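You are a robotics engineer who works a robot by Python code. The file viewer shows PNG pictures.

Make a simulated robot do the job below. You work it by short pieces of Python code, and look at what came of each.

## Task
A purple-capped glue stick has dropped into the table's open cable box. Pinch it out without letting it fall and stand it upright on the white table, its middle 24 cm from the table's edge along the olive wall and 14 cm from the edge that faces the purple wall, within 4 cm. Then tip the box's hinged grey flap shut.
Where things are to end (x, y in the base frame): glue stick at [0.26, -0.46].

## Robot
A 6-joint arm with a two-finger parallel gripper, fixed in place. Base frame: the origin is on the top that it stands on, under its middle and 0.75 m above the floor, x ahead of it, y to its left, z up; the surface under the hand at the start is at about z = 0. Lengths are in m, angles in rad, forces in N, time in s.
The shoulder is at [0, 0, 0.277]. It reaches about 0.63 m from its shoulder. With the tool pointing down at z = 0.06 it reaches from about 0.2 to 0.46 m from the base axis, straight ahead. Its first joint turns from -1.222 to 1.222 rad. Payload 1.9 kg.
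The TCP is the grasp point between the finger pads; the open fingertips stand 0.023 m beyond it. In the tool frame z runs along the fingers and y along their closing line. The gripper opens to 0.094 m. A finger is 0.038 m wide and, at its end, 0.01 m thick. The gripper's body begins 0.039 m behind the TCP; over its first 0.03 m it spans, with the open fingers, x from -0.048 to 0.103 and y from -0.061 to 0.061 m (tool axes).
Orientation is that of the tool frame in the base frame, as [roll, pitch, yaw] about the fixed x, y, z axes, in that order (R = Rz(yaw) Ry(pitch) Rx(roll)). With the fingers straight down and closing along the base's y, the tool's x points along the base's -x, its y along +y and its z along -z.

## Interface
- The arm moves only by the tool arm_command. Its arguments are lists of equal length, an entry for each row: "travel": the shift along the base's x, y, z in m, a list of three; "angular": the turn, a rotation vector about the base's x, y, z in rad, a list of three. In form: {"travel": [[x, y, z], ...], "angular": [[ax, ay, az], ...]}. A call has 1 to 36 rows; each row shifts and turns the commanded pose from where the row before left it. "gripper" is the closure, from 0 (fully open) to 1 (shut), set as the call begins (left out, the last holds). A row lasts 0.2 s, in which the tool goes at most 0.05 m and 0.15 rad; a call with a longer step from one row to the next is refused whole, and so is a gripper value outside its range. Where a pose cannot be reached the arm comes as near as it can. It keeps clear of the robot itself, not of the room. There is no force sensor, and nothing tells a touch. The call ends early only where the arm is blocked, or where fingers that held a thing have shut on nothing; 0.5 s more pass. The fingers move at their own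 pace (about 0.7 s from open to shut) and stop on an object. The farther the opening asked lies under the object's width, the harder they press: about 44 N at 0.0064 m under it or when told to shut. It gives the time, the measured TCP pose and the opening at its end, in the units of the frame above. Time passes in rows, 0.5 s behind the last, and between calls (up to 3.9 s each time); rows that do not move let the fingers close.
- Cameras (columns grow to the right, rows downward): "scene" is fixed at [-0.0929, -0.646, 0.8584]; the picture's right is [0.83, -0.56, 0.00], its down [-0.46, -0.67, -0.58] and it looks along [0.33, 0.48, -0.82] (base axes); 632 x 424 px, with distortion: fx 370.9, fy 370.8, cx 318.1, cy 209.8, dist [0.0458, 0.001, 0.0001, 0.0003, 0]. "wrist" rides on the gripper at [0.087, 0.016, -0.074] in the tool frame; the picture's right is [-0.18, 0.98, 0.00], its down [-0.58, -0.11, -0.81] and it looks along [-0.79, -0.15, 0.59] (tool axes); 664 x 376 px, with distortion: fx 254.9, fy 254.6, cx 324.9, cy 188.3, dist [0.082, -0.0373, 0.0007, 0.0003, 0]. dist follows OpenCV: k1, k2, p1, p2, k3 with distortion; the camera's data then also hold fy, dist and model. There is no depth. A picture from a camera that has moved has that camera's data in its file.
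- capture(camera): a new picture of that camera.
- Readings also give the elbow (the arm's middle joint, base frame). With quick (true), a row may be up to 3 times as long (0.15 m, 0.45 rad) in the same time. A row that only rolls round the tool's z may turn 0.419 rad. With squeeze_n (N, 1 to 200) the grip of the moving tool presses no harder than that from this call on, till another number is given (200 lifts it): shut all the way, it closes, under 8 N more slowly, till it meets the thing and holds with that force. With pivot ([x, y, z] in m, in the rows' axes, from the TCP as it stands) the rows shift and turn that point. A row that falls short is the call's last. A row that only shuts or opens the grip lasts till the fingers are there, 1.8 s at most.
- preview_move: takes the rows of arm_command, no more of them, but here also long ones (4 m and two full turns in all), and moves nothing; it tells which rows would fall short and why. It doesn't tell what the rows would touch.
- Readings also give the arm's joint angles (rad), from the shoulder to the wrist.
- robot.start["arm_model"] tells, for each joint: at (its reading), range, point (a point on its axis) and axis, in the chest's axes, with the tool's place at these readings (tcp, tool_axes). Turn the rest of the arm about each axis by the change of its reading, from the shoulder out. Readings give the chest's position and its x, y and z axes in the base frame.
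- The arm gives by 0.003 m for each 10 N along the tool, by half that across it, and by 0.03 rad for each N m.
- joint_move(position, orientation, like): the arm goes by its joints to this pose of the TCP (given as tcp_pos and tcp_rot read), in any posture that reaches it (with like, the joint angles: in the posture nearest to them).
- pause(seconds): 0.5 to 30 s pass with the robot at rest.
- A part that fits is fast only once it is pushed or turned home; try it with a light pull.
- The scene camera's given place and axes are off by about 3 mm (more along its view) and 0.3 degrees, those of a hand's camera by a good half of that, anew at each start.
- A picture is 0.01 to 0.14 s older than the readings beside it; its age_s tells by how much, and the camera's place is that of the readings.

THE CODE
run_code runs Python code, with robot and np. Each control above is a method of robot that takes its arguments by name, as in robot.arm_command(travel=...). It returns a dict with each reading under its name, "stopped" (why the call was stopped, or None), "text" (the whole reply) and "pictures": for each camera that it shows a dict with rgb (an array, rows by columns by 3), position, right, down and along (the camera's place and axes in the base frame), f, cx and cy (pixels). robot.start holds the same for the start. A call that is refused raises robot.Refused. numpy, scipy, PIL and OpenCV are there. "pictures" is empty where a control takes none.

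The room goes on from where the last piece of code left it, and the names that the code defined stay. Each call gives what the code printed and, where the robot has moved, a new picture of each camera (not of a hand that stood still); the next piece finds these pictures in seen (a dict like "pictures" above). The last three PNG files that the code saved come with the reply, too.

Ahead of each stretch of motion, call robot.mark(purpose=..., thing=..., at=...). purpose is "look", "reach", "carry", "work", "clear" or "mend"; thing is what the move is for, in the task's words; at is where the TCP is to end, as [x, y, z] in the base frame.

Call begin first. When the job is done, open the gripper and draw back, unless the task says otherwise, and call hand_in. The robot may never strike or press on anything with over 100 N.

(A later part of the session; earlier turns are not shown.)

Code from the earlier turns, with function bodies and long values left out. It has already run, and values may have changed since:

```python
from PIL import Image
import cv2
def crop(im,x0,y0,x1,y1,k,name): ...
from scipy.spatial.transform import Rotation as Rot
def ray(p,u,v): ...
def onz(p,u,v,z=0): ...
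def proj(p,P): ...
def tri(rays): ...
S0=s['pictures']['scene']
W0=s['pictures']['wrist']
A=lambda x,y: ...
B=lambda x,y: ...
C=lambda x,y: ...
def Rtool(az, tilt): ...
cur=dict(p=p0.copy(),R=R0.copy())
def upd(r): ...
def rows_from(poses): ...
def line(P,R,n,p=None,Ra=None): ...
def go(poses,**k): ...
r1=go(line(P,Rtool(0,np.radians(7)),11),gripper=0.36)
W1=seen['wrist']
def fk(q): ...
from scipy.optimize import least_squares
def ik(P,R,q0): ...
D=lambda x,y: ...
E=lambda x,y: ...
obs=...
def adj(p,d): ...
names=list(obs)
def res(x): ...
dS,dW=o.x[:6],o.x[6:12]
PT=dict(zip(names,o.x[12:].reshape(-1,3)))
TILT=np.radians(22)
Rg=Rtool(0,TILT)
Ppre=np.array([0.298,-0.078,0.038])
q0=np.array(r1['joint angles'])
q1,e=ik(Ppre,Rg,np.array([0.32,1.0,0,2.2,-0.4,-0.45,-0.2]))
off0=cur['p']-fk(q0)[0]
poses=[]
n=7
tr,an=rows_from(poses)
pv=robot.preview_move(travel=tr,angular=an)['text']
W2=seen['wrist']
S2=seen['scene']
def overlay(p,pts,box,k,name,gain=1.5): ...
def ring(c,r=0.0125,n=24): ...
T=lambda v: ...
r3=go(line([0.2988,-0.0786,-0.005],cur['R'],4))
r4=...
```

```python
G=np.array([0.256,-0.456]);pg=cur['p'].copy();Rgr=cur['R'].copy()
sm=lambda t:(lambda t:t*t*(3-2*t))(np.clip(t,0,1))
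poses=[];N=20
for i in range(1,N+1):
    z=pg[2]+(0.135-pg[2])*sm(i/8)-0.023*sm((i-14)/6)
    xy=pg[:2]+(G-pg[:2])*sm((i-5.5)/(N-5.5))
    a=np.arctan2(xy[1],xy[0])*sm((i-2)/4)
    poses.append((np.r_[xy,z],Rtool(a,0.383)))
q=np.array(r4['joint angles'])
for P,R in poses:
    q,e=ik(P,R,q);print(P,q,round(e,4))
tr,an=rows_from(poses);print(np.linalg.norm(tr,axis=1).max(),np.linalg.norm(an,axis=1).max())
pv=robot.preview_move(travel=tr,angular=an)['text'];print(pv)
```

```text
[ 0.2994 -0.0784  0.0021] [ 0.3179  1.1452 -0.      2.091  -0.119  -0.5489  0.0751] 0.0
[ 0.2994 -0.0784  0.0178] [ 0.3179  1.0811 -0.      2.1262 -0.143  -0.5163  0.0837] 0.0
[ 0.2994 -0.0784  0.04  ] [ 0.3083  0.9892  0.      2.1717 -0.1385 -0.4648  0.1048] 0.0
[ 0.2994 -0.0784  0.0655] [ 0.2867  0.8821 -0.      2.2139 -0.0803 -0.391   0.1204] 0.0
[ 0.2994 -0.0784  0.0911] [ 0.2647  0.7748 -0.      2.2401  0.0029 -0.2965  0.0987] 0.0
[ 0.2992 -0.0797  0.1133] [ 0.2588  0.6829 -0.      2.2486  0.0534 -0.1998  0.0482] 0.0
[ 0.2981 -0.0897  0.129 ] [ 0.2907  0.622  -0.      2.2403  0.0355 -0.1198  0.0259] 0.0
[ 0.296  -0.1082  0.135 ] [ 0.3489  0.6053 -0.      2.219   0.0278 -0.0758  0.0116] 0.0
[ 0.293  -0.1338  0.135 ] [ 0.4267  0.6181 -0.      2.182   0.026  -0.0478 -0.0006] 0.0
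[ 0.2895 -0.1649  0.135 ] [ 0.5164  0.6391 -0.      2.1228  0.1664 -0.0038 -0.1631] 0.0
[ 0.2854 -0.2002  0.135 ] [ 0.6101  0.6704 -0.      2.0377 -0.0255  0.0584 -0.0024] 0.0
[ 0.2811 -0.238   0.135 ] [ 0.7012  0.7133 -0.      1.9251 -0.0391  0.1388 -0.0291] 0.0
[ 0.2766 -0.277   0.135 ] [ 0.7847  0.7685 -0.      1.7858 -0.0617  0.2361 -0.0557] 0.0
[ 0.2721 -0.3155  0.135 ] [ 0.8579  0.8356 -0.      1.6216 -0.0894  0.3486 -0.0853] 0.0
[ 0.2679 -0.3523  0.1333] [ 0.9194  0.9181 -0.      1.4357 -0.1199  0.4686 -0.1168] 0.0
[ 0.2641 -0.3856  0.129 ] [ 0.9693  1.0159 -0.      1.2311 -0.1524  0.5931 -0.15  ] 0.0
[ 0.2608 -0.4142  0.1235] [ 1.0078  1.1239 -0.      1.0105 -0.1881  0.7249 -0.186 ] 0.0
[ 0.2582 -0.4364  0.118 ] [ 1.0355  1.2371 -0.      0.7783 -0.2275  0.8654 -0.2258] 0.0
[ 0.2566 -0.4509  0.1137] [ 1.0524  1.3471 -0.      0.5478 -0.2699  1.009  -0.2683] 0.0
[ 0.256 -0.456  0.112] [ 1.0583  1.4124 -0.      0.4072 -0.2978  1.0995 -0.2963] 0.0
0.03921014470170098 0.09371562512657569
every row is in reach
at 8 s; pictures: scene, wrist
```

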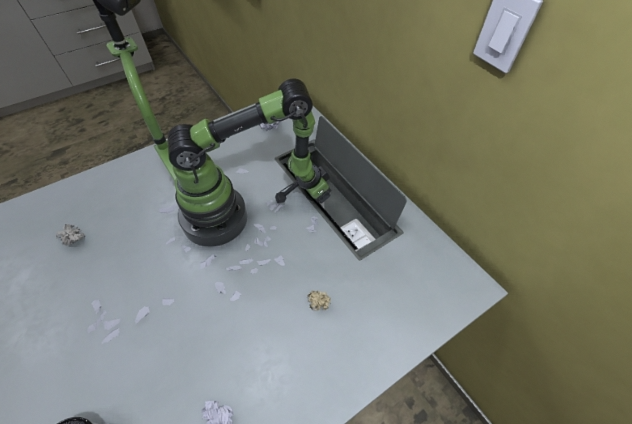

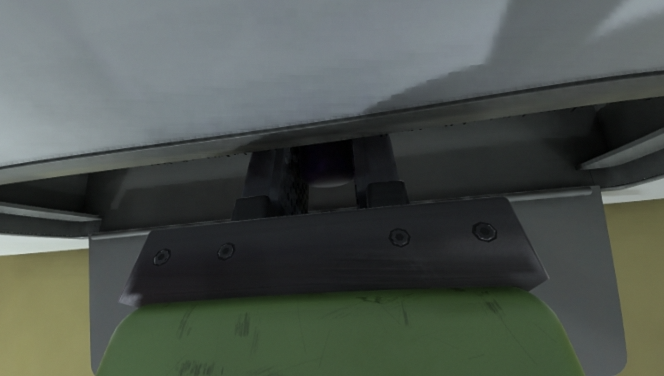

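```python
G=np.array([0.255,-0.454])
poses=[]
for i in range(1,N+1):
    z=pg[2]+(0.135-pg[2])*sm(i/8)-0.023*sm((i-14)/6)
    xy=pg[:2]+(G-pg[:2])*sm((i-5.5)/(N-5.5))
    a=np.arctan2(xy[1],xy[0])*sm((i-2)/4)
    poses.append((np.r_[xy,z],Rtool(a,0.383)))
robot.mark(purpose='carry',thing='glue stick',at=[0.255,-0.454,0.088])
r5=go(poses)
```

```text
time: 12.0
tcp_pos: [0.2525, -0.4543, 0.1113]
tcp_rot: [-3.134, 0.385, 2.083]
grip_width: 0.0236
joint angles: [1.059, 1.37, 0.0, 0.511, -0.283, 1.025, -0.271]
elbow: [0.1258, -0.2231, 0.3038]
joints allow a turn about the tool's z of: [3.142, -2.618]
chest position: [-0.0003, -0.0003, 0.2766]
chest axes: [[1.0, 0.0, 0.0], [0.0, 1.0, 0.0], [0.0, 0.0, 1.0]]
at 12 s; pictures: scene, wrist
```

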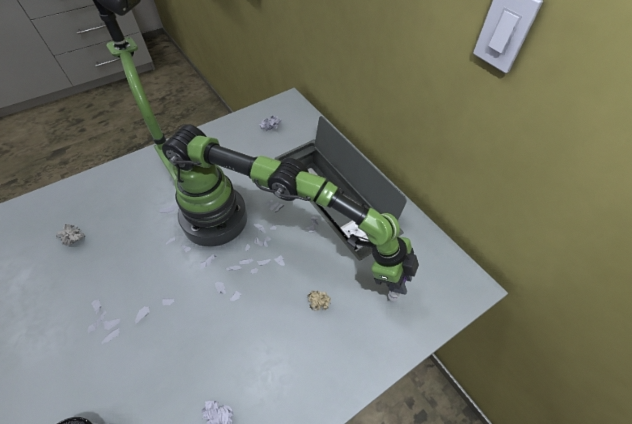

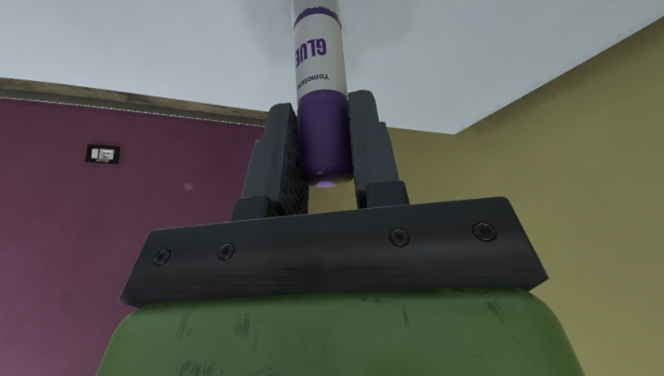

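```python
W3=seen['wrist'];S3=seen['scene']
capT=Rgr.T@(np.array([0.2988,-0.0784,-0.0007])-pg);axT=Rgr.T@np.array([0,0,-1.])
c=T(capT);ax=cur['R']@axT;print(c,ax)
pts=ring(c)+ring(c+ax*0.09)+ring(c+ax*0.035)
overlay(adj(W3,dW),pts,(260,0,390,200),5,'a.png')
overlay(adj(S3,dS),ring(c+ax*0.09,n=12),(370,265,420,310),20,'b.png')
overlay(adj(W3,dW),[],(280,0,360,50),12,'c.png')
print('corner',onz(adj(W3,dW),455,134))
```

```text
[ 0.2522 -0.4538  0.1145] [-0.0047 -0.0049 -1.    ]
corner [ 0.4985 -0.5943  0.    ]
at 12 s; pictures: a.png, b.png, c.png
```

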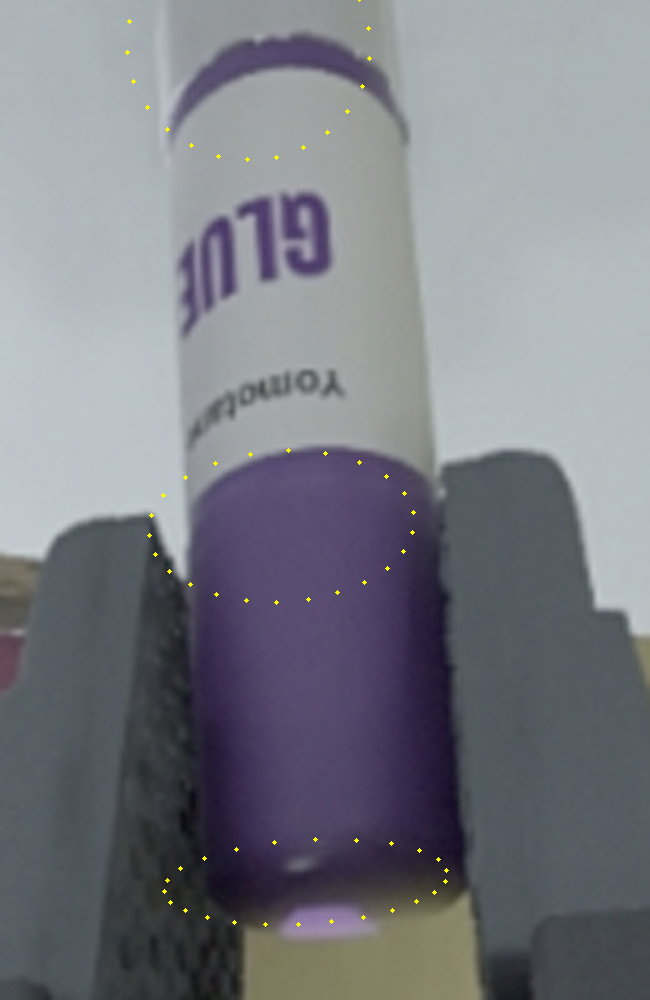

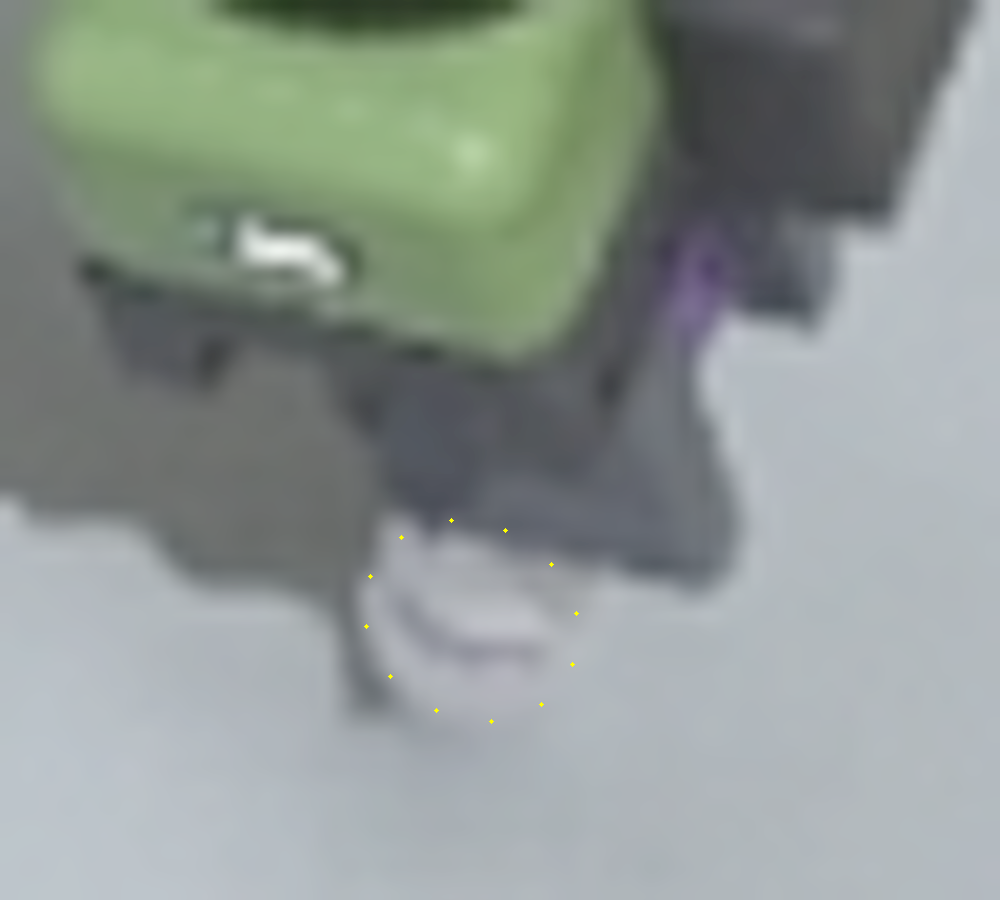

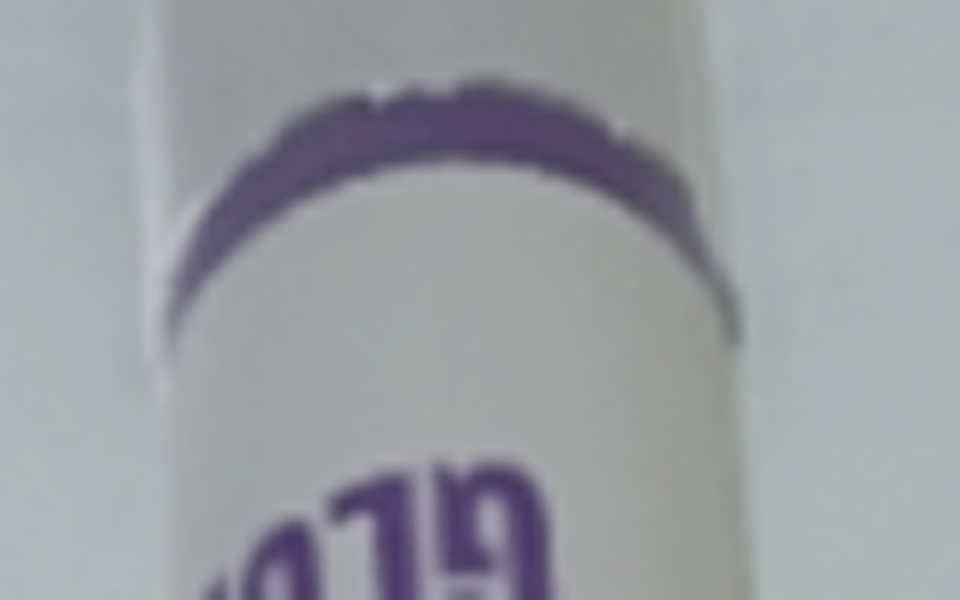

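```python
Wg=r4['pictures']['wrist']
overlay(W2,[],(0,0,332,200),4,'a.png',2)
overlay(W2,[],(332,0,664,200),4,'b.png',2)
overlay(W1,[],(0,0,664,200),2,'c.png',2)
```

```text
Traceback (most recent call last):
  File "code13", line 2, in <module>
    Wg=r4['pictures']['wrist']
       ~~~~~~~~~~~~~~^^^^^^^^^
KeyError: 'wrist'
at 12 s; pictures: none, as the robot has not moved
```

```python
overlay(W2,[],(0,0,332,200),4,'a.png',2)
overlay(W2,[],(332,0,664,200),4,'b.png',2)
overlay(W1,[],(0,0,664,200),2,'c.png',2)
```

```text
at 12 s; pictures: a.png, b.png, c.png
```

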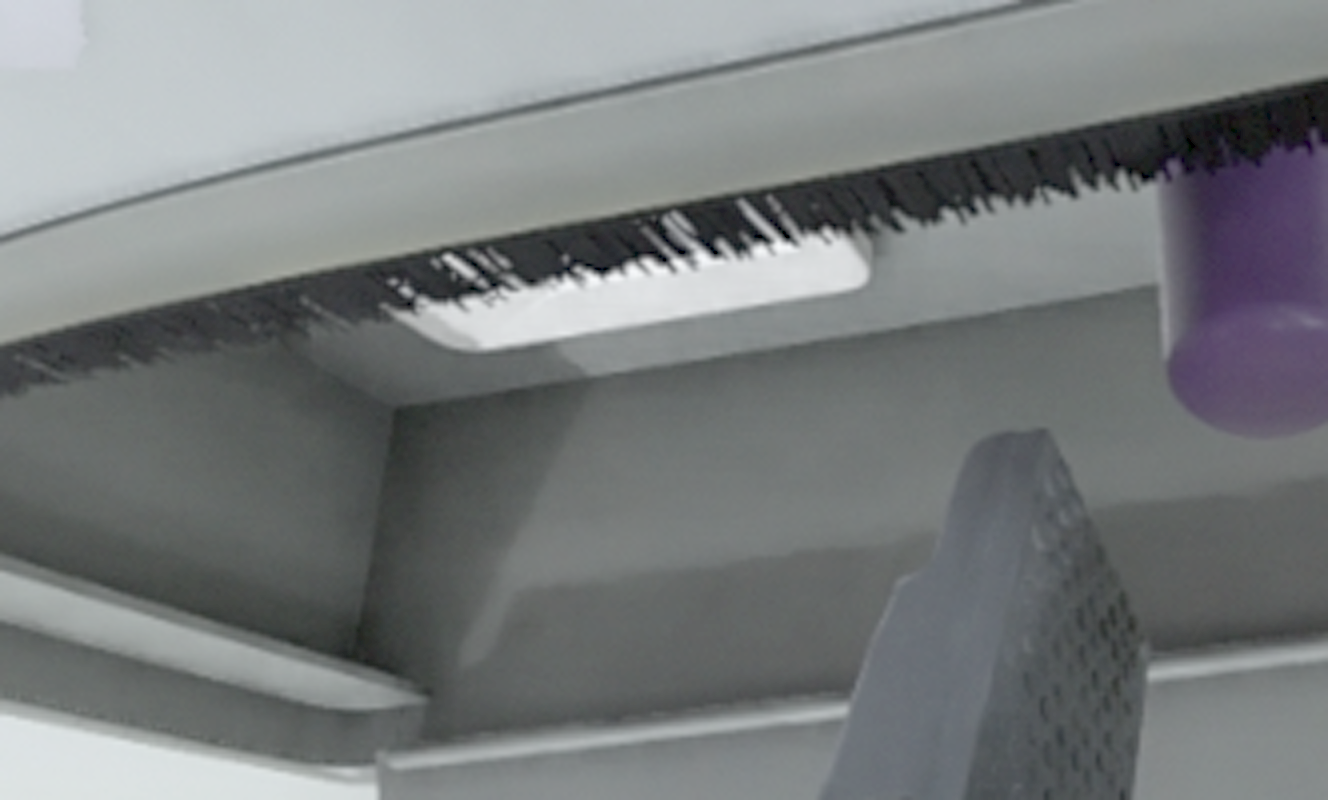

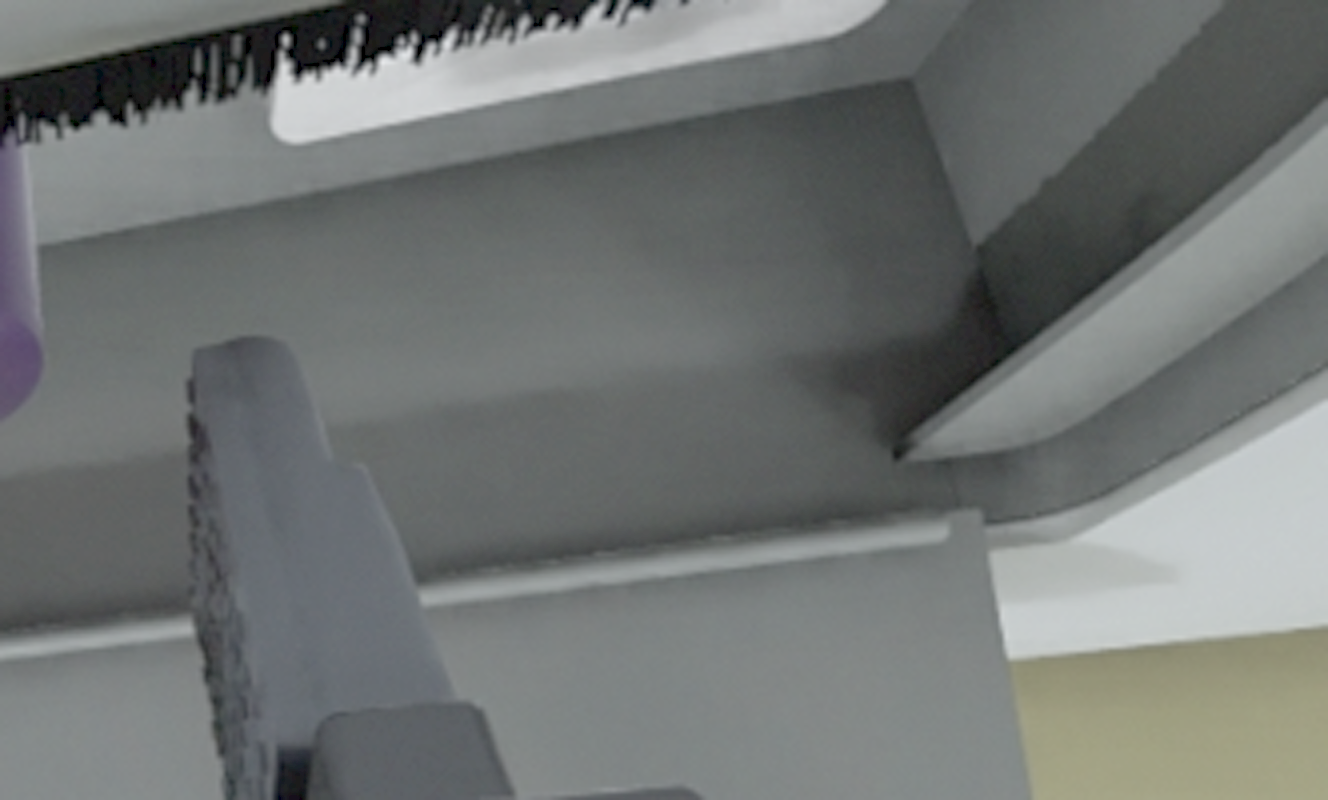

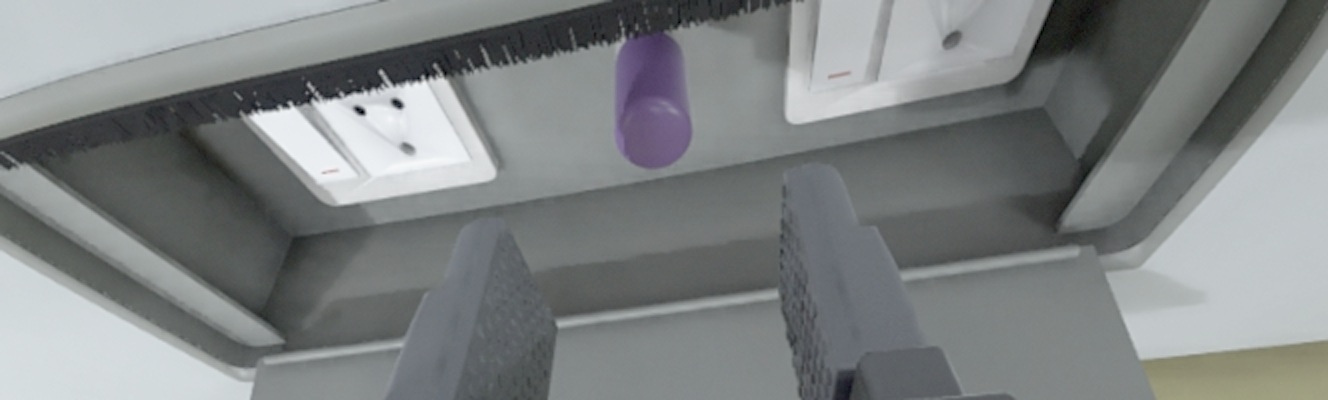

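```python
Fa=lambda x,y:((x+.5)/4-.5,(y+.5)/4-.5);Fb=lambda x,y:(332+(x+.5)/4-.5,(y+.5)/4-.5)
obs['floorR'].append((3,Fa(396,409)));obs['floorL'].append((3,Fb(912,78)))
obs['cap'].append((3,(265+470.5/9-.5,20+655.5/9-.5)))
obs['frameFL'].append((3,Fb(1070,540)));obs['tabR'].append((4,(455,134)))
obs['flapBL'].append((3,Fb(980,510)));obs['flapBR'].append((3,Fa(378,755)))
obs['flapTL'].append((3,(608,304)));obs['flapTR'].append((3,(97,324)))
obs['sockR_fl'].append((3,Fa(876,286)));obs['sockL_fr'].append((3,Fb(272,146)))
def res(x):
    cs=[adj(S0,x[:6])]+[adj(adj(W,x[6:12]),x[12+6*i:18+6*i]) for i,W in enumerate((W0,W1,W2,W3))];X=x[36:].reshape(-1,3);o=[]
    for n,P in zip(names,X):
        for c,uv in obs[n]:
            w=0.4 if (n.startswith('flap') or (n.startswith('floor') and c<2)) else 1.5
            o+=list((proj(cs[c],P)[0]-uv)*w)
    o+=list(x[:3]/0.003)+list(x[3:6]/0.005)+list(x[6:9]/0.0018)+list(x[9:12]/0.003)+list(x[12:36]/np.tile([.0003]*3+[.001]*3,4))
    g=lambda n:X[names.index(n)]
    o+=[g('tabR')[2]/0.001,(g('frameFL')[2]-0.001)/0.001,(g('floorR')-g('floorL'))[2]/0.0005]
    return np.array(o)
o=least_squares(res,np.r_[dS,dW,np.zeros(24),np.ravel([PT[n] for n in names])],loss='soft_l1',x_scale=0.01,max_nfev=100)
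dS,dW=o.x[:6],o.x[6:12];print(dS,dW,np.sqrt(np.mean(o.fun**2)))
PT=dict(zip(names,o.x[36:].reshape(-1,3)))
for n in names:print(n,PT[n])
```

```text
[ 0.0005 -0.0016  0.0016  0.0057  0.001  -0.0029] [-0.0007  0.0007  0.0024 -0.0018  0.0002 -0.0012] 0.3378038663092464
cap [ 0.3012 -0.0792 -0.0016]
capfar [ 0.3126 -0.0797  0.0014]
sockR_fl [ 0.3708 -0.1751 -0.0867]
sockL_fr [ 0.3712 -0.0217 -0.0878]
holeR1 [ 0.344  -0.2089 -0.0829]
holeR2 [ 0.3226 -0.2002 -0.0842]
holeR3 [ 0.3221 -0.2184 -0.0833]
holeL1 [ 0.3418  0.0418 -0.0804]
redR [ 0.3484 -0.254  -0.0817]
redL [ 0.3488 -0.0011 -0.0832]
frameFL [0.4062 0.1113 0.0007]
tabR [ 0.4976 -0.5967 -0.    ]
flapTL [0.4111 0.0868 0.116 ]
flapTR [ 0.4105 -0.3029  0.1167]
flapBL [ 0.3895  0.0861 -0.0008]
flapBR [ 0.3887 -0.3024  0.0004]
floorR [ 0.3981 -0.3252 -0.0982]
floorL [ 0.3983  0.1065 -0.0981]
at 12 s; pictures: none, as the robot has not moved
```

```python
from scipy.ndimage import map_coordinates,gaussian_filter1d
# floor/far-wall edge: for each view, sweep z on the plane x=0.396 and find the step
def sweep(p,ys,x=0.396):
    g=p['rgb'].astype(float).mean(2);zs=np.linspace(-0.115,-0.075,161);out=[]
    for z in zs:
        uv=proj(p,np.c_[np.full(len(ys),x),ys,np.full(len(ys),z)]);out.append(map_coordinates(g,[uv[:,1],uv[:,0]],order=1).mean())
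    d=gaussian_filter1d(np.array(out),6,order=1);return zs[np.argmax(abs(d))]
for lab,dw,ds in (('adj',dW,dS),('raw',np.zeros(6),np.zeros(6))):
    rs=[]
    for p in (adj(W0,dw),adj(W1,dw),adj(W2,dw),adj(S0,ds)):
        z=sweep(p,np.linspace(-0.17,-0.13,40));o_=np.array(p['position'])*[1,0,1];d=np.array([0.396,0,z])-o_;rs.append((o_,d/np.linalg.norm(d)));print(lab,z)
    print(tri(rs[:3]),tri(rs))
capT=Rgr.T@(PT['cap']-pg);capT[1]=0.002;c=T(capT);print(c)
overlay(adj(W3,dW),ring(c)+ring(c+ax*0.035)+ring(c+ax*0.08),(260,0,390,200),5,'a.png')
ims=[robot.capture(camera='scene')['pictures']['scene']['rgb'].astype(float) for _ in range(4)]
m=np.mean(ims,0)[280:312,378:410];m=np.clip((m-m.mean((0,1))*0.8)*4,0,255).astype(np.uint8)
Sx=adj(S3,dS);big=cv2.resize(m,None,fx=28,fy=28,interpolation=cv2.INTER_CUBIC)
for L,col in ((0.08,(255,0,0)),(0.097,(255,255,0))):
    for u,v in proj(Sx,np.array(ring(c+ax*L,n=16))): cv2.circle(big,(int((u-378+.5)*28),int((v-280+.5)*28)),3,col,-1)
Image.fromarray(big).save('b.png')
```

```text
adj -0.10025
adj -0.09625
adj -0.097
adj -0.09675
(array([ 0.3942,  0.    , -0.095 ]), [np.float64(0.00021938094056309088), np.float64(0.0005823439737342173), np.float64(0.00038029703421840755)]) (array([ 0.3948,  0.    , -0.0954]), [np.float64(0.0005695246129295006), np.float64(0.00043932100486140935), np.float64(0.0003973198223816976), np.float64(0.000503685318487268)])
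raw -0.1085
raw -0.0995
raw -0.09975
raw -0.11175
(array([ 0.3912,  0.    , -0.0949]), [np.float64(0.0003201612003849996), np.float64(0.0008497049255664912), np.float64(0.0005548393888485659)]) (array([ 0.3889,  0.    , -0.093 ]), [np.float64(0.0011328782121783898), np.float64(0.0014355700066338573), np.float64(0.0004960735491782164), np.float64(0.0020717813084685233)])
[ 0.2551 -0.4548  0.1136]
at 12 s; pictures: a.png, b.png
```

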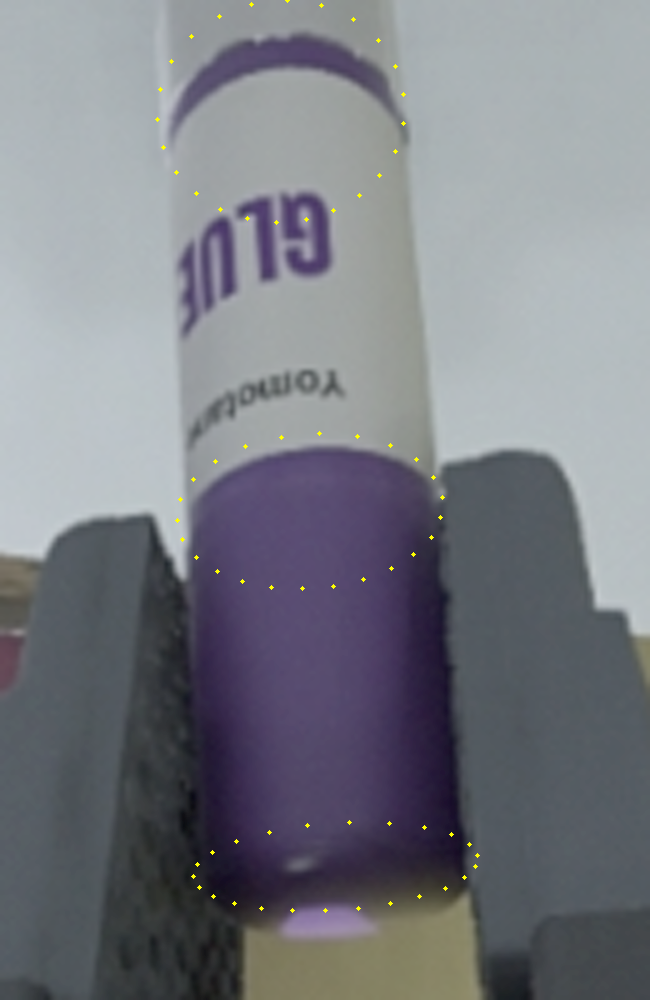

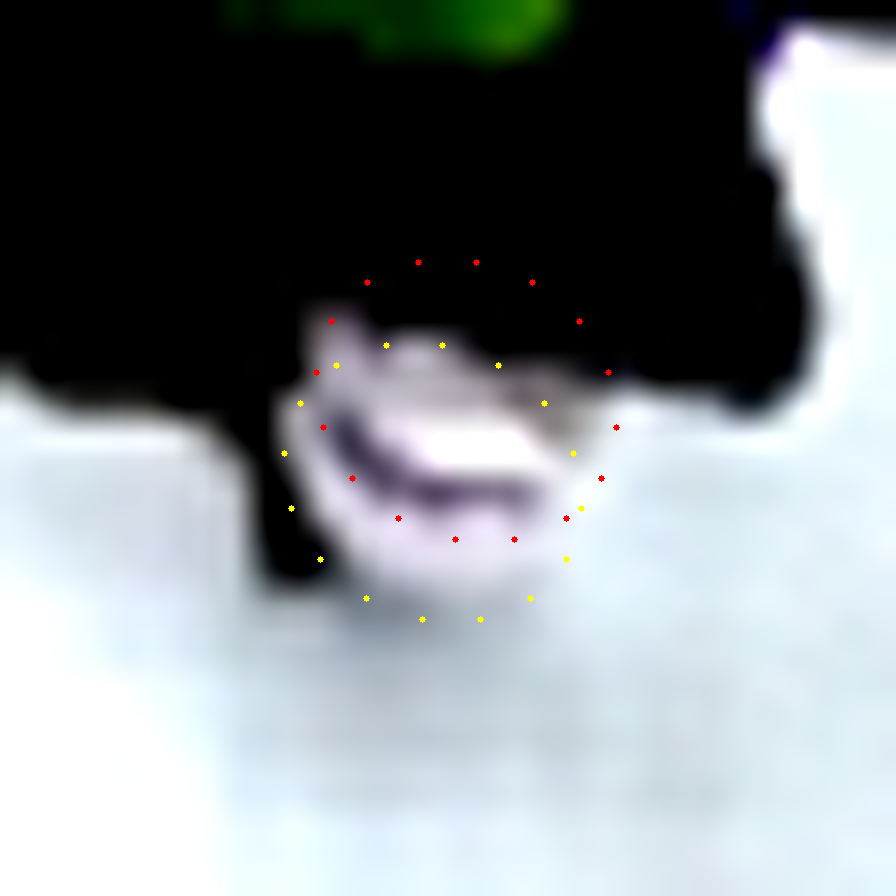

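```python
robot.mark(purpose='carry',thing='glue stick',at=[0.2535,-0.4543,0.090])
r6=go(line(cur['p']+[0.0005,0,-0.0215],cur['R'],4))
```

```text
time: 13.2
tcp_pos: [0.2536, -0.4538, 0.0905]
tcp_rot: [-3.135, 0.384, 2.087]
grip_width: 0.0236
joint angles: [1.058, 1.435, 0.0, 0.464, -0.276, 1.002, -0.262]
elbow: [0.1246, -0.2253, 0.2864]
joints allow a turn about the tool's z of: [3.142, -2.618]
chest position: [-0.0003, -0.0003, 0.2766]
chest axes: [[1.0, 0.0, 0.0], [0.0, 1.0, 0.0], [0.0, 0.0, 1.0]]
at 13 s; pictures: scene, wrist
```

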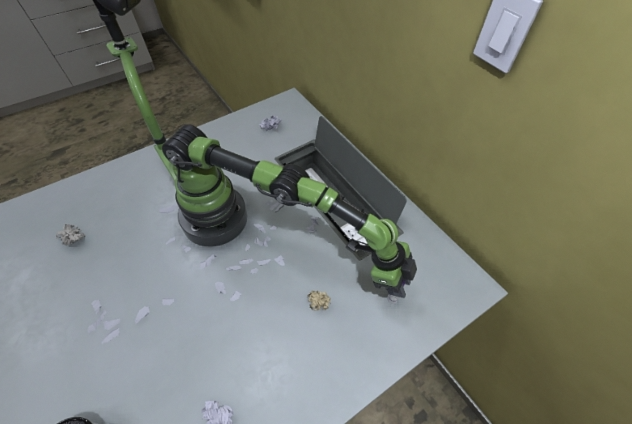

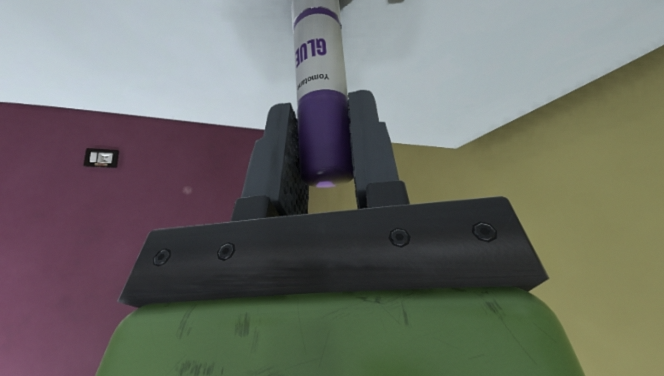

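```python
W4=seen['wrist'];S4=seen['scene']
g=lambda p,b:cv2.cvtColor(p['rgb'],cv2.COLOR_RGB2GRAY)[b[1]:b[3],b[0]:b[2]].astype(np.float32)
for b in ((298,2,338,100),(350,85,400,200),(380,220,500,255)):
    M=np.eye(2,3,dtype=np.float32);print(cv2.findTransformECC(g(W3,b),g(W4,b),M,cv2.MOTION_TRANSLATION)[1][:,2])
overlay(S4,[],(370,275,420,320),20,'a.png',1)
overlay(W4,[],(240,0,420,80),6,'b.png',1)
print(onz(adj(W4,dW),456,149),tri([ray(adj(W4,dW),456,149),ray(adj(S0,dS),*C(1015,587))]))
```

```text
[-0.0552  0.1324]
[-0.3501  0.0092]
[0.0228 0.0314]
[ 0.4971 -0.5964  0.    ] (array([ 0.4978, -0.5973, -0.0005]), [np.float64(0.0002930193742842395), np.float64(0.00029301937428415336)])
at 13 s; pictures: a.png, b.png
```

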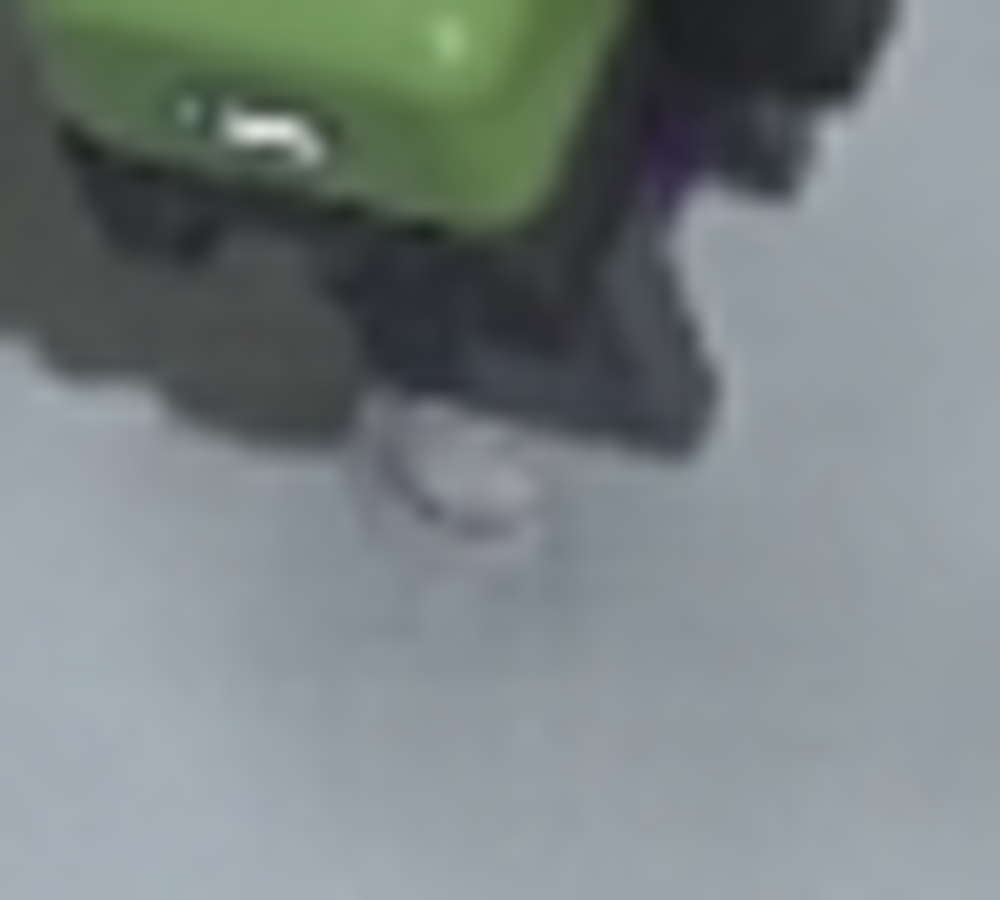

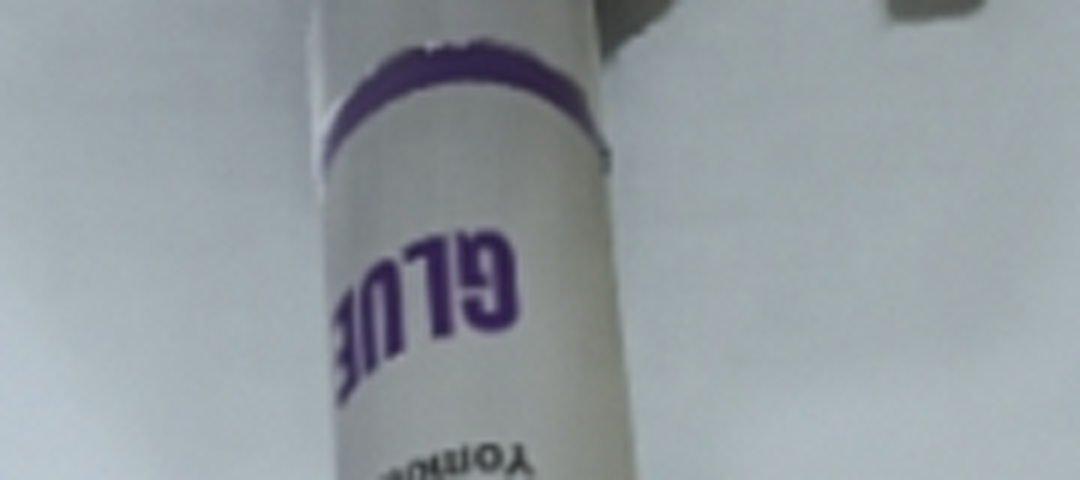

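```python
ps=cur['p'].copy();Rs=cur['R'].copy()
Pf=np.array([0.444,-0.13,0.172]);Rf=Rtool(0,np.radians(10))
back=-Rs[:,2]*0.085
w=Rot.from_matrix(Rf@Rs.T).as_rotvec()
poses=[];N=17
for i in range(1,N+1):
    u=sm((i-3)/(N-3))
    P=ps+back*sm(i/5)+(Pf-ps-back)*u+np.array([0,0,0.02])*np.sin(np.pi*u)
    poses.append((P,Rot.from_rotvec(w*u).as_matrix()@Rs))
q=np.array(r6['joint angles'])
for P,R in poses:
    q,e=ik(P,R,q);print(P,q,round(e,4))
tr,an=rows_from(poses);print(np.linalg.norm(tr,axis=1).max(),np.linalg.norm(an,axis=1).max())
pv=robot.preview_move(travel=tr,angular=an)['text'];print(pv)
if 'every row' in pv:
    robot.mark(purpose='clear',thing='glue stick',at=[float(x) for x in ps+back])
    r7=robot.arm_command(travel=[[0,0,0]],angular=[[0,0,0]],gripper=0.0);print(r7['text'])
    if r7['grip_width']>0.06:
        robot.mark(purpose='reach',thing='grey flap',at=[float(x) for x in Pf])
        r8=go(poses)
```

```text
[ 0.252  -0.4509  0.0987] [ 1.0586  1.3601  0.      0.594  -0.255   0.9371 -0.2469] 0.0
[ 0.2482 -0.444   0.1182] [ 1.0584  1.2461  0.      0.7565 -0.2386  0.8794 -0.2292] 0.0
[ 0.2437 -0.4357  0.1416] [ 1.0581  1.1356  0.      0.8882 -0.2317  0.8542 -0.2213] 0.0
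[ 0.243  -0.4244  0.1621] [ 1.0484  1.0422  0.      0.9905 -0.2286  0.847  -0.2258] 0.0
[ 0.2498 -0.4094  0.1729] [ 1.0212  0.9807  0.      1.0671 -0.2232  0.8385 -0.2417] 0.0
[ 0.2627 -0.3909  0.1769] [ 0.9783  0.9409  0.      1.1292 -0.2157  0.8268 -0.2651] 0.0
[ 0.2791 -0.3672  0.1815] [ 0.921   0.8994  0.      1.1895 -0.2102  0.8239 -0.2956] 0.0
[ 0.2983 -0.3396  0.186 ] [ 0.8513  0.8636  0.      1.2368 -0.2082  0.8333 -0.3309] 0.0
[ 0.3193 -0.3094  0.1893] [ 0.7723  0.8397  0.      1.2639 -0.2096  0.8556 -0.3695] 0.0
[ 0.3412 -0.2779  0.1907] [ 0.6878  0.832   0.      1.2667 -0.2139  0.8891 -0.4103] 0.0
[ 0.3631 -0.2464  0.1898] [ 0.6025  0.8424  0.      1.2438 -0.2201  0.9323 -0.4532] 0.0
[ 0.384  -0.2162  0.1871] [ 0.5214  0.8697  0.      1.1958 -0.2283  0.9845 -0.4983] 0.0
[ 0.4032 -0.1886  0.1831] [ 0.4487  0.9103  0.      1.1261 -0.239   1.0449 -0.5447] 0.0
[ 0.4197 -0.1649  0.1789] [ 0.3881  0.9582  0.      1.0419 -0.2524  1.1108 -0.5904] 0.0
[ 0.4326 -0.1464  0.1753] [ 0.3421  1.0057  0.      0.9555 -0.2674  1.1755 -0.6312] 0.0
[ 0.441  -0.1343  0.1729] [ 0.3129  1.0427  0.      0.8861 -0.2804  1.2265 -0.6612] 0.0
[ 0.444 -0.13   0.172] [ 0.3026  1.0573  0.      0.8582 -0.286   1.247  -0.6727] 0.0
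0.03836372335893537 0.11440243531384918
every row is in reach
time: 14.2
tcp_pos: [0.2547, -0.4537, 0.0886]
tcp_rot: [-3.137, 0.382, 2.084]
grip_width: 0.0938
joint angles: [1.058, 1.436, 0.0, 0.463, -0.274, 1.002, -0.264]
elbow: [0.1271, -0.2236, 0.2874]
joints allow a turn about the tool's z of: [3.142, -2.618]
chest position: [-0.0003, -0.0003, 0.2766]
chest axes: [[1.0, 0.0, 0.0], [0.0, 1.0, 0.0], [0.0, 0.0, 1.0]]
time: 18.2
tcp_pos: [0.4449, -0.1286, 0.1706]
tcp_rot: [-3.141, 0.171, 3.139]
grip_width: 0.0938
joint angles: [0.302, 1.07, 0.0, 0.838, -0.293, 1.258, -0.668]
elbow: [0.2268, -0.0707, 0.3791]
joints allow a turn about the tool's z of: [3.665, -2.269]
chest position: [-0.0003, -0.0003, 0.2766]
chest axes: [[1.0, 0.0, 0.0], [0.0, 1.0, 0.0], [0.0, 0.0, 1.0]]
at 18 s; pictures: scene, wrist
```

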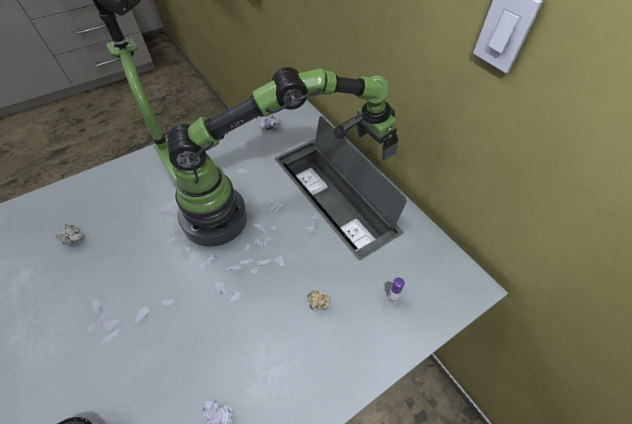

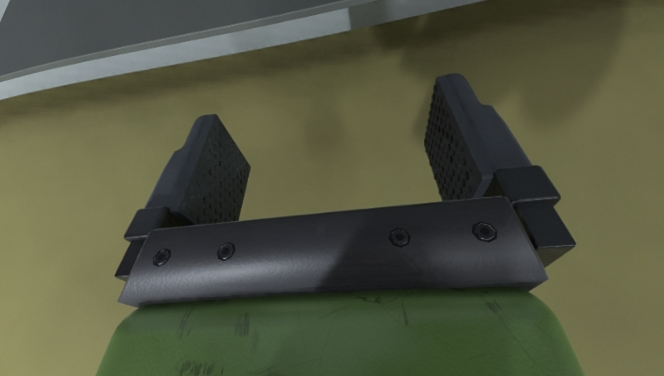

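```python
W5=seen['wrist'];print('flap top',onz(adj(W5,dW),300,12,0.1165),onz(adj(W5,dW),100,56,0.1165))
Rf=cur['R'].copy();K=Rf@np.array([0.019,0,0.023]);H=np.array([0.392,cur['p'][1],0.0])
arc=lambda deg,rho=0.096:H+rho*np.array([-np.cos(np.radians(deg)),0,np.sin(np.radians(deg))])-K
p=cur['p'].copy()
pts=[p+[0,0,-0.010],p+[0,0,-0.028],p+[-0.001,0,-0.043],p+[-0.007,0,-0.050],p+[-0.017,0,-0.050],p+[-0.028,0,-0.049]]+[arc(a) for a in (89,82,75,68,64)]
print(np.array(pts))
poses=[(P,Rf) for P in pts]
tr,an=rows_from(poses);pv=robot.preview_move(travel=tr,angular=an)['text'];print(pv)
ft=onz(adj(W5,dW),300,12,0.1165)[0]
if 'every row' in pv and ft<0.42:
    robot.mark(purpose='work',thing='grey flap',at=[float(x) for x in pts[-1]])
    r9=go(poses)
```

```text
flap top [ 0.4111 -0.1329  0.1165] [ 0.4122 -0.2274  0.1165]
[[ 0.4449 -0.1286  0.1606]
 [ 0.4449 -0.1286  0.1426]
 [ 0.4439 -0.1286  0.1276]
 [ 0.4379 -0.1286  0.1206]
 [ 0.4279 -0.1286  0.1206]
 [ 0.4169 -0.1286  0.1216]
 [ 0.4051 -0.1286  0.1219]
 [ 0.3934 -0.1286  0.121 ]
 [ 0.382  -0.1286  0.1186]
 [ 0.3708 -0.1286  0.1149]
 [ 0.3647 -0.1286  0.1122]]
every row is in reach
time: 20.9
tcp_pos: [0.3647, -0.1294, 0.1127]
tcp_rot: [-3.141, 0.172, 3.137]
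grip_width: 0.0938
joint angles: [0.368, 0.885, 0.0, 1.588, -0.026, 0.59, -0.618]
elbow: [0.1979, -0.0781, 0.4206]
joints allow a turn about the tool's z of: [3.665, -2.269]
chest position: [-0.0003, -0.0003, 0.2766]
chest axes: [[1.0, 0.0, 0.0], [0.0, 1.0, 0.0], [0.0, 0.0, 1.0]]
at 21 s; pictures: scene, wrist
```

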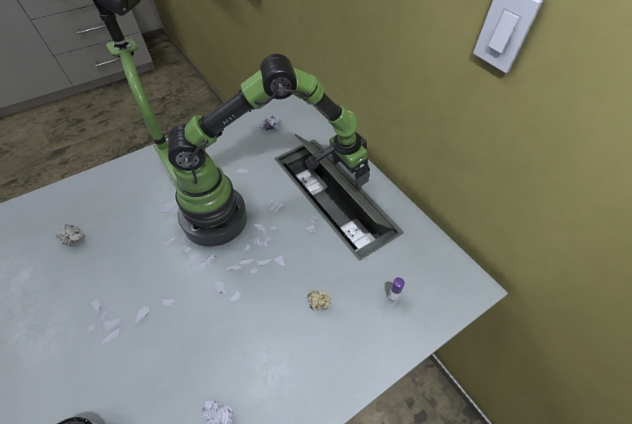

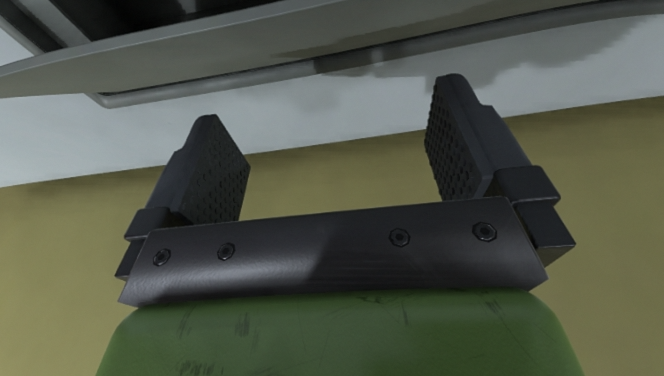

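```python
print(robot.pause(seconds=1.0)['time'])
S6=robot.capture(camera='scene')['pictures']['scene'];W6=robot.capture(camera='wrist')['pictures']['wrist']
overlay(S6,[],(260,110,440,320),5,'a.png',1.2)
overlay(W6,[],(0,0,664,376),2,'b.png',1.2)
```

```text
22.4
at 22 s; pictures: scene, wrist, a.png, b.png
```

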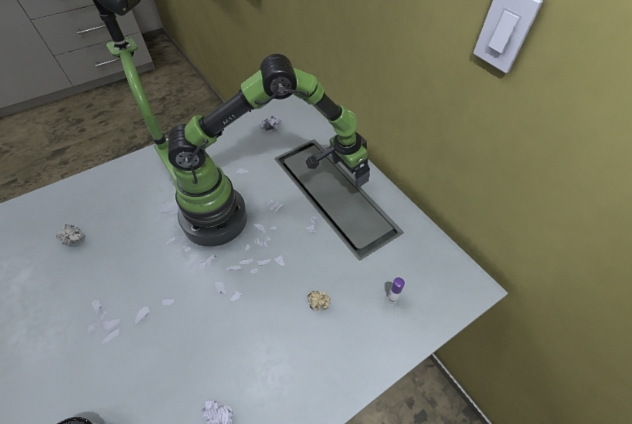

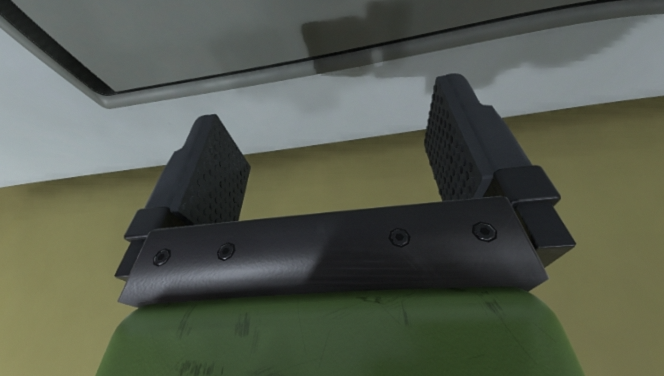

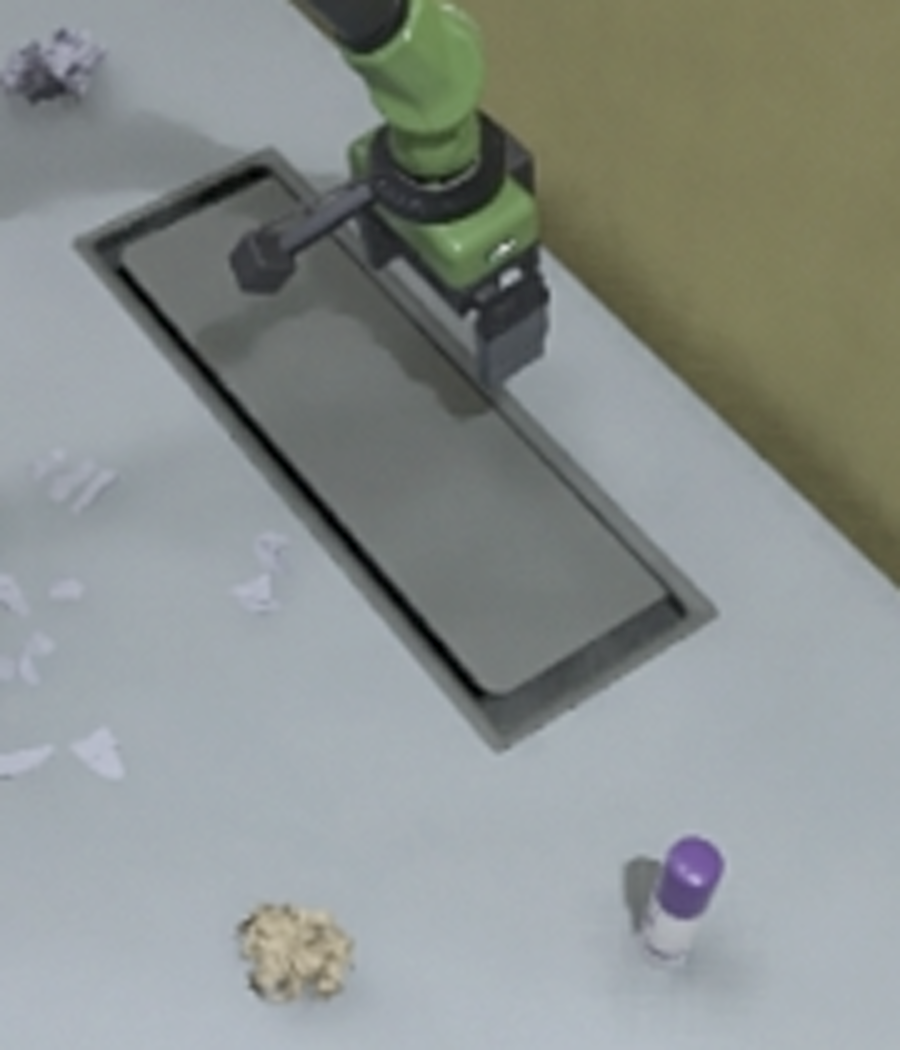

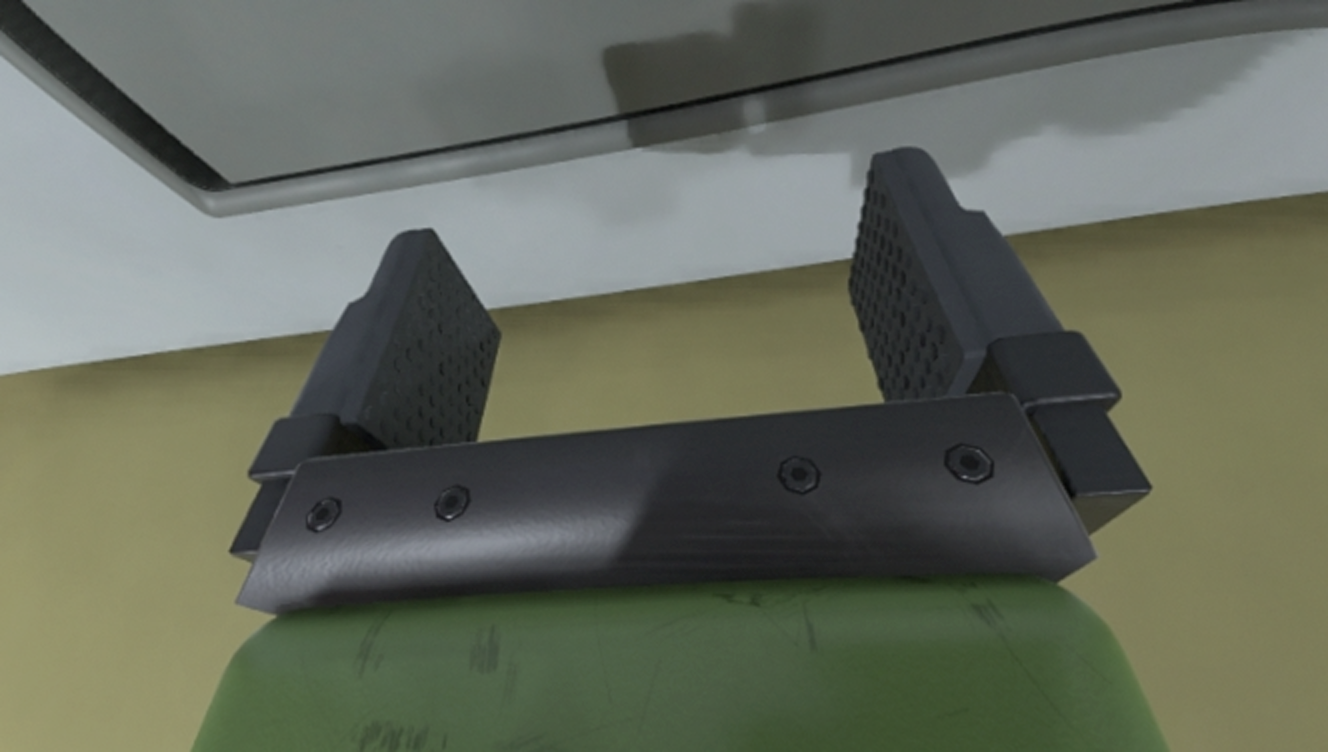

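```python
Pe=np.array([0.33,-0.115,0.21])
robot.mark(purpose='clear',thing='grey flap',at=[float(x) for x in Pe])
r10=go(line(Pe,cur['R'],5))
S7=adj(robot.capture(camera='scene')['pictures']['scene'],dS)
Z=lambda x,y:(260+(x+.5)/5-.5,110+(y+.5)/5-.5)
st=onz(S7,*Z(696,861),0.094);print('stick',st,'from edges',PT['tabR'][0]-st[0],st[1]-PT['tabR'][1])
print('flap end edge, if at z=0.002',onz(S7,*Z(667,596),0.002),onz(S7,*Z(510,691),0.002))
overlay(S7,ring([st[0],st[1],0],n=12)+ring(st,n=12)+[[x,y,0.002] for x in np.linspace(0.275,0.394,6) for y in (-0.3025,0.0865)],(260,110,440,320),5,'a.png',1.2)
```

```text
time: 24.0
tcp_pos: [0.3305, -0.1131, 0.2103]
tcp_rot: [-3.141, 0.172, 3.137]
grip_width: 0.0938
joint angles: [0.36, 0.534, 0.0, 1.731, -0.129, 0.833, -0.635]
elbow: [0.1405, -0.056, 0.4875]
joints allow a turn about the tool's z of: [3.665, -2.269]
chest position: [-0.0003, -0.0003, 0.2766]
chest axes: [[1.0, 0.0, 0.0], [0.0, 1.0, 0.0], [0.0, 0.0, 1.0]]
stick [ 0.2565 -0.4535  0.094 ] from edges 0.24106351672805393 0.14318514187474146
flap end edge, if at z=0.002 [ 0.3898 -0.3033  0.002 ] [ 0.2816 -0.3025  0.002 ]
at 24 s; pictures: scene, wrist, a.png
```

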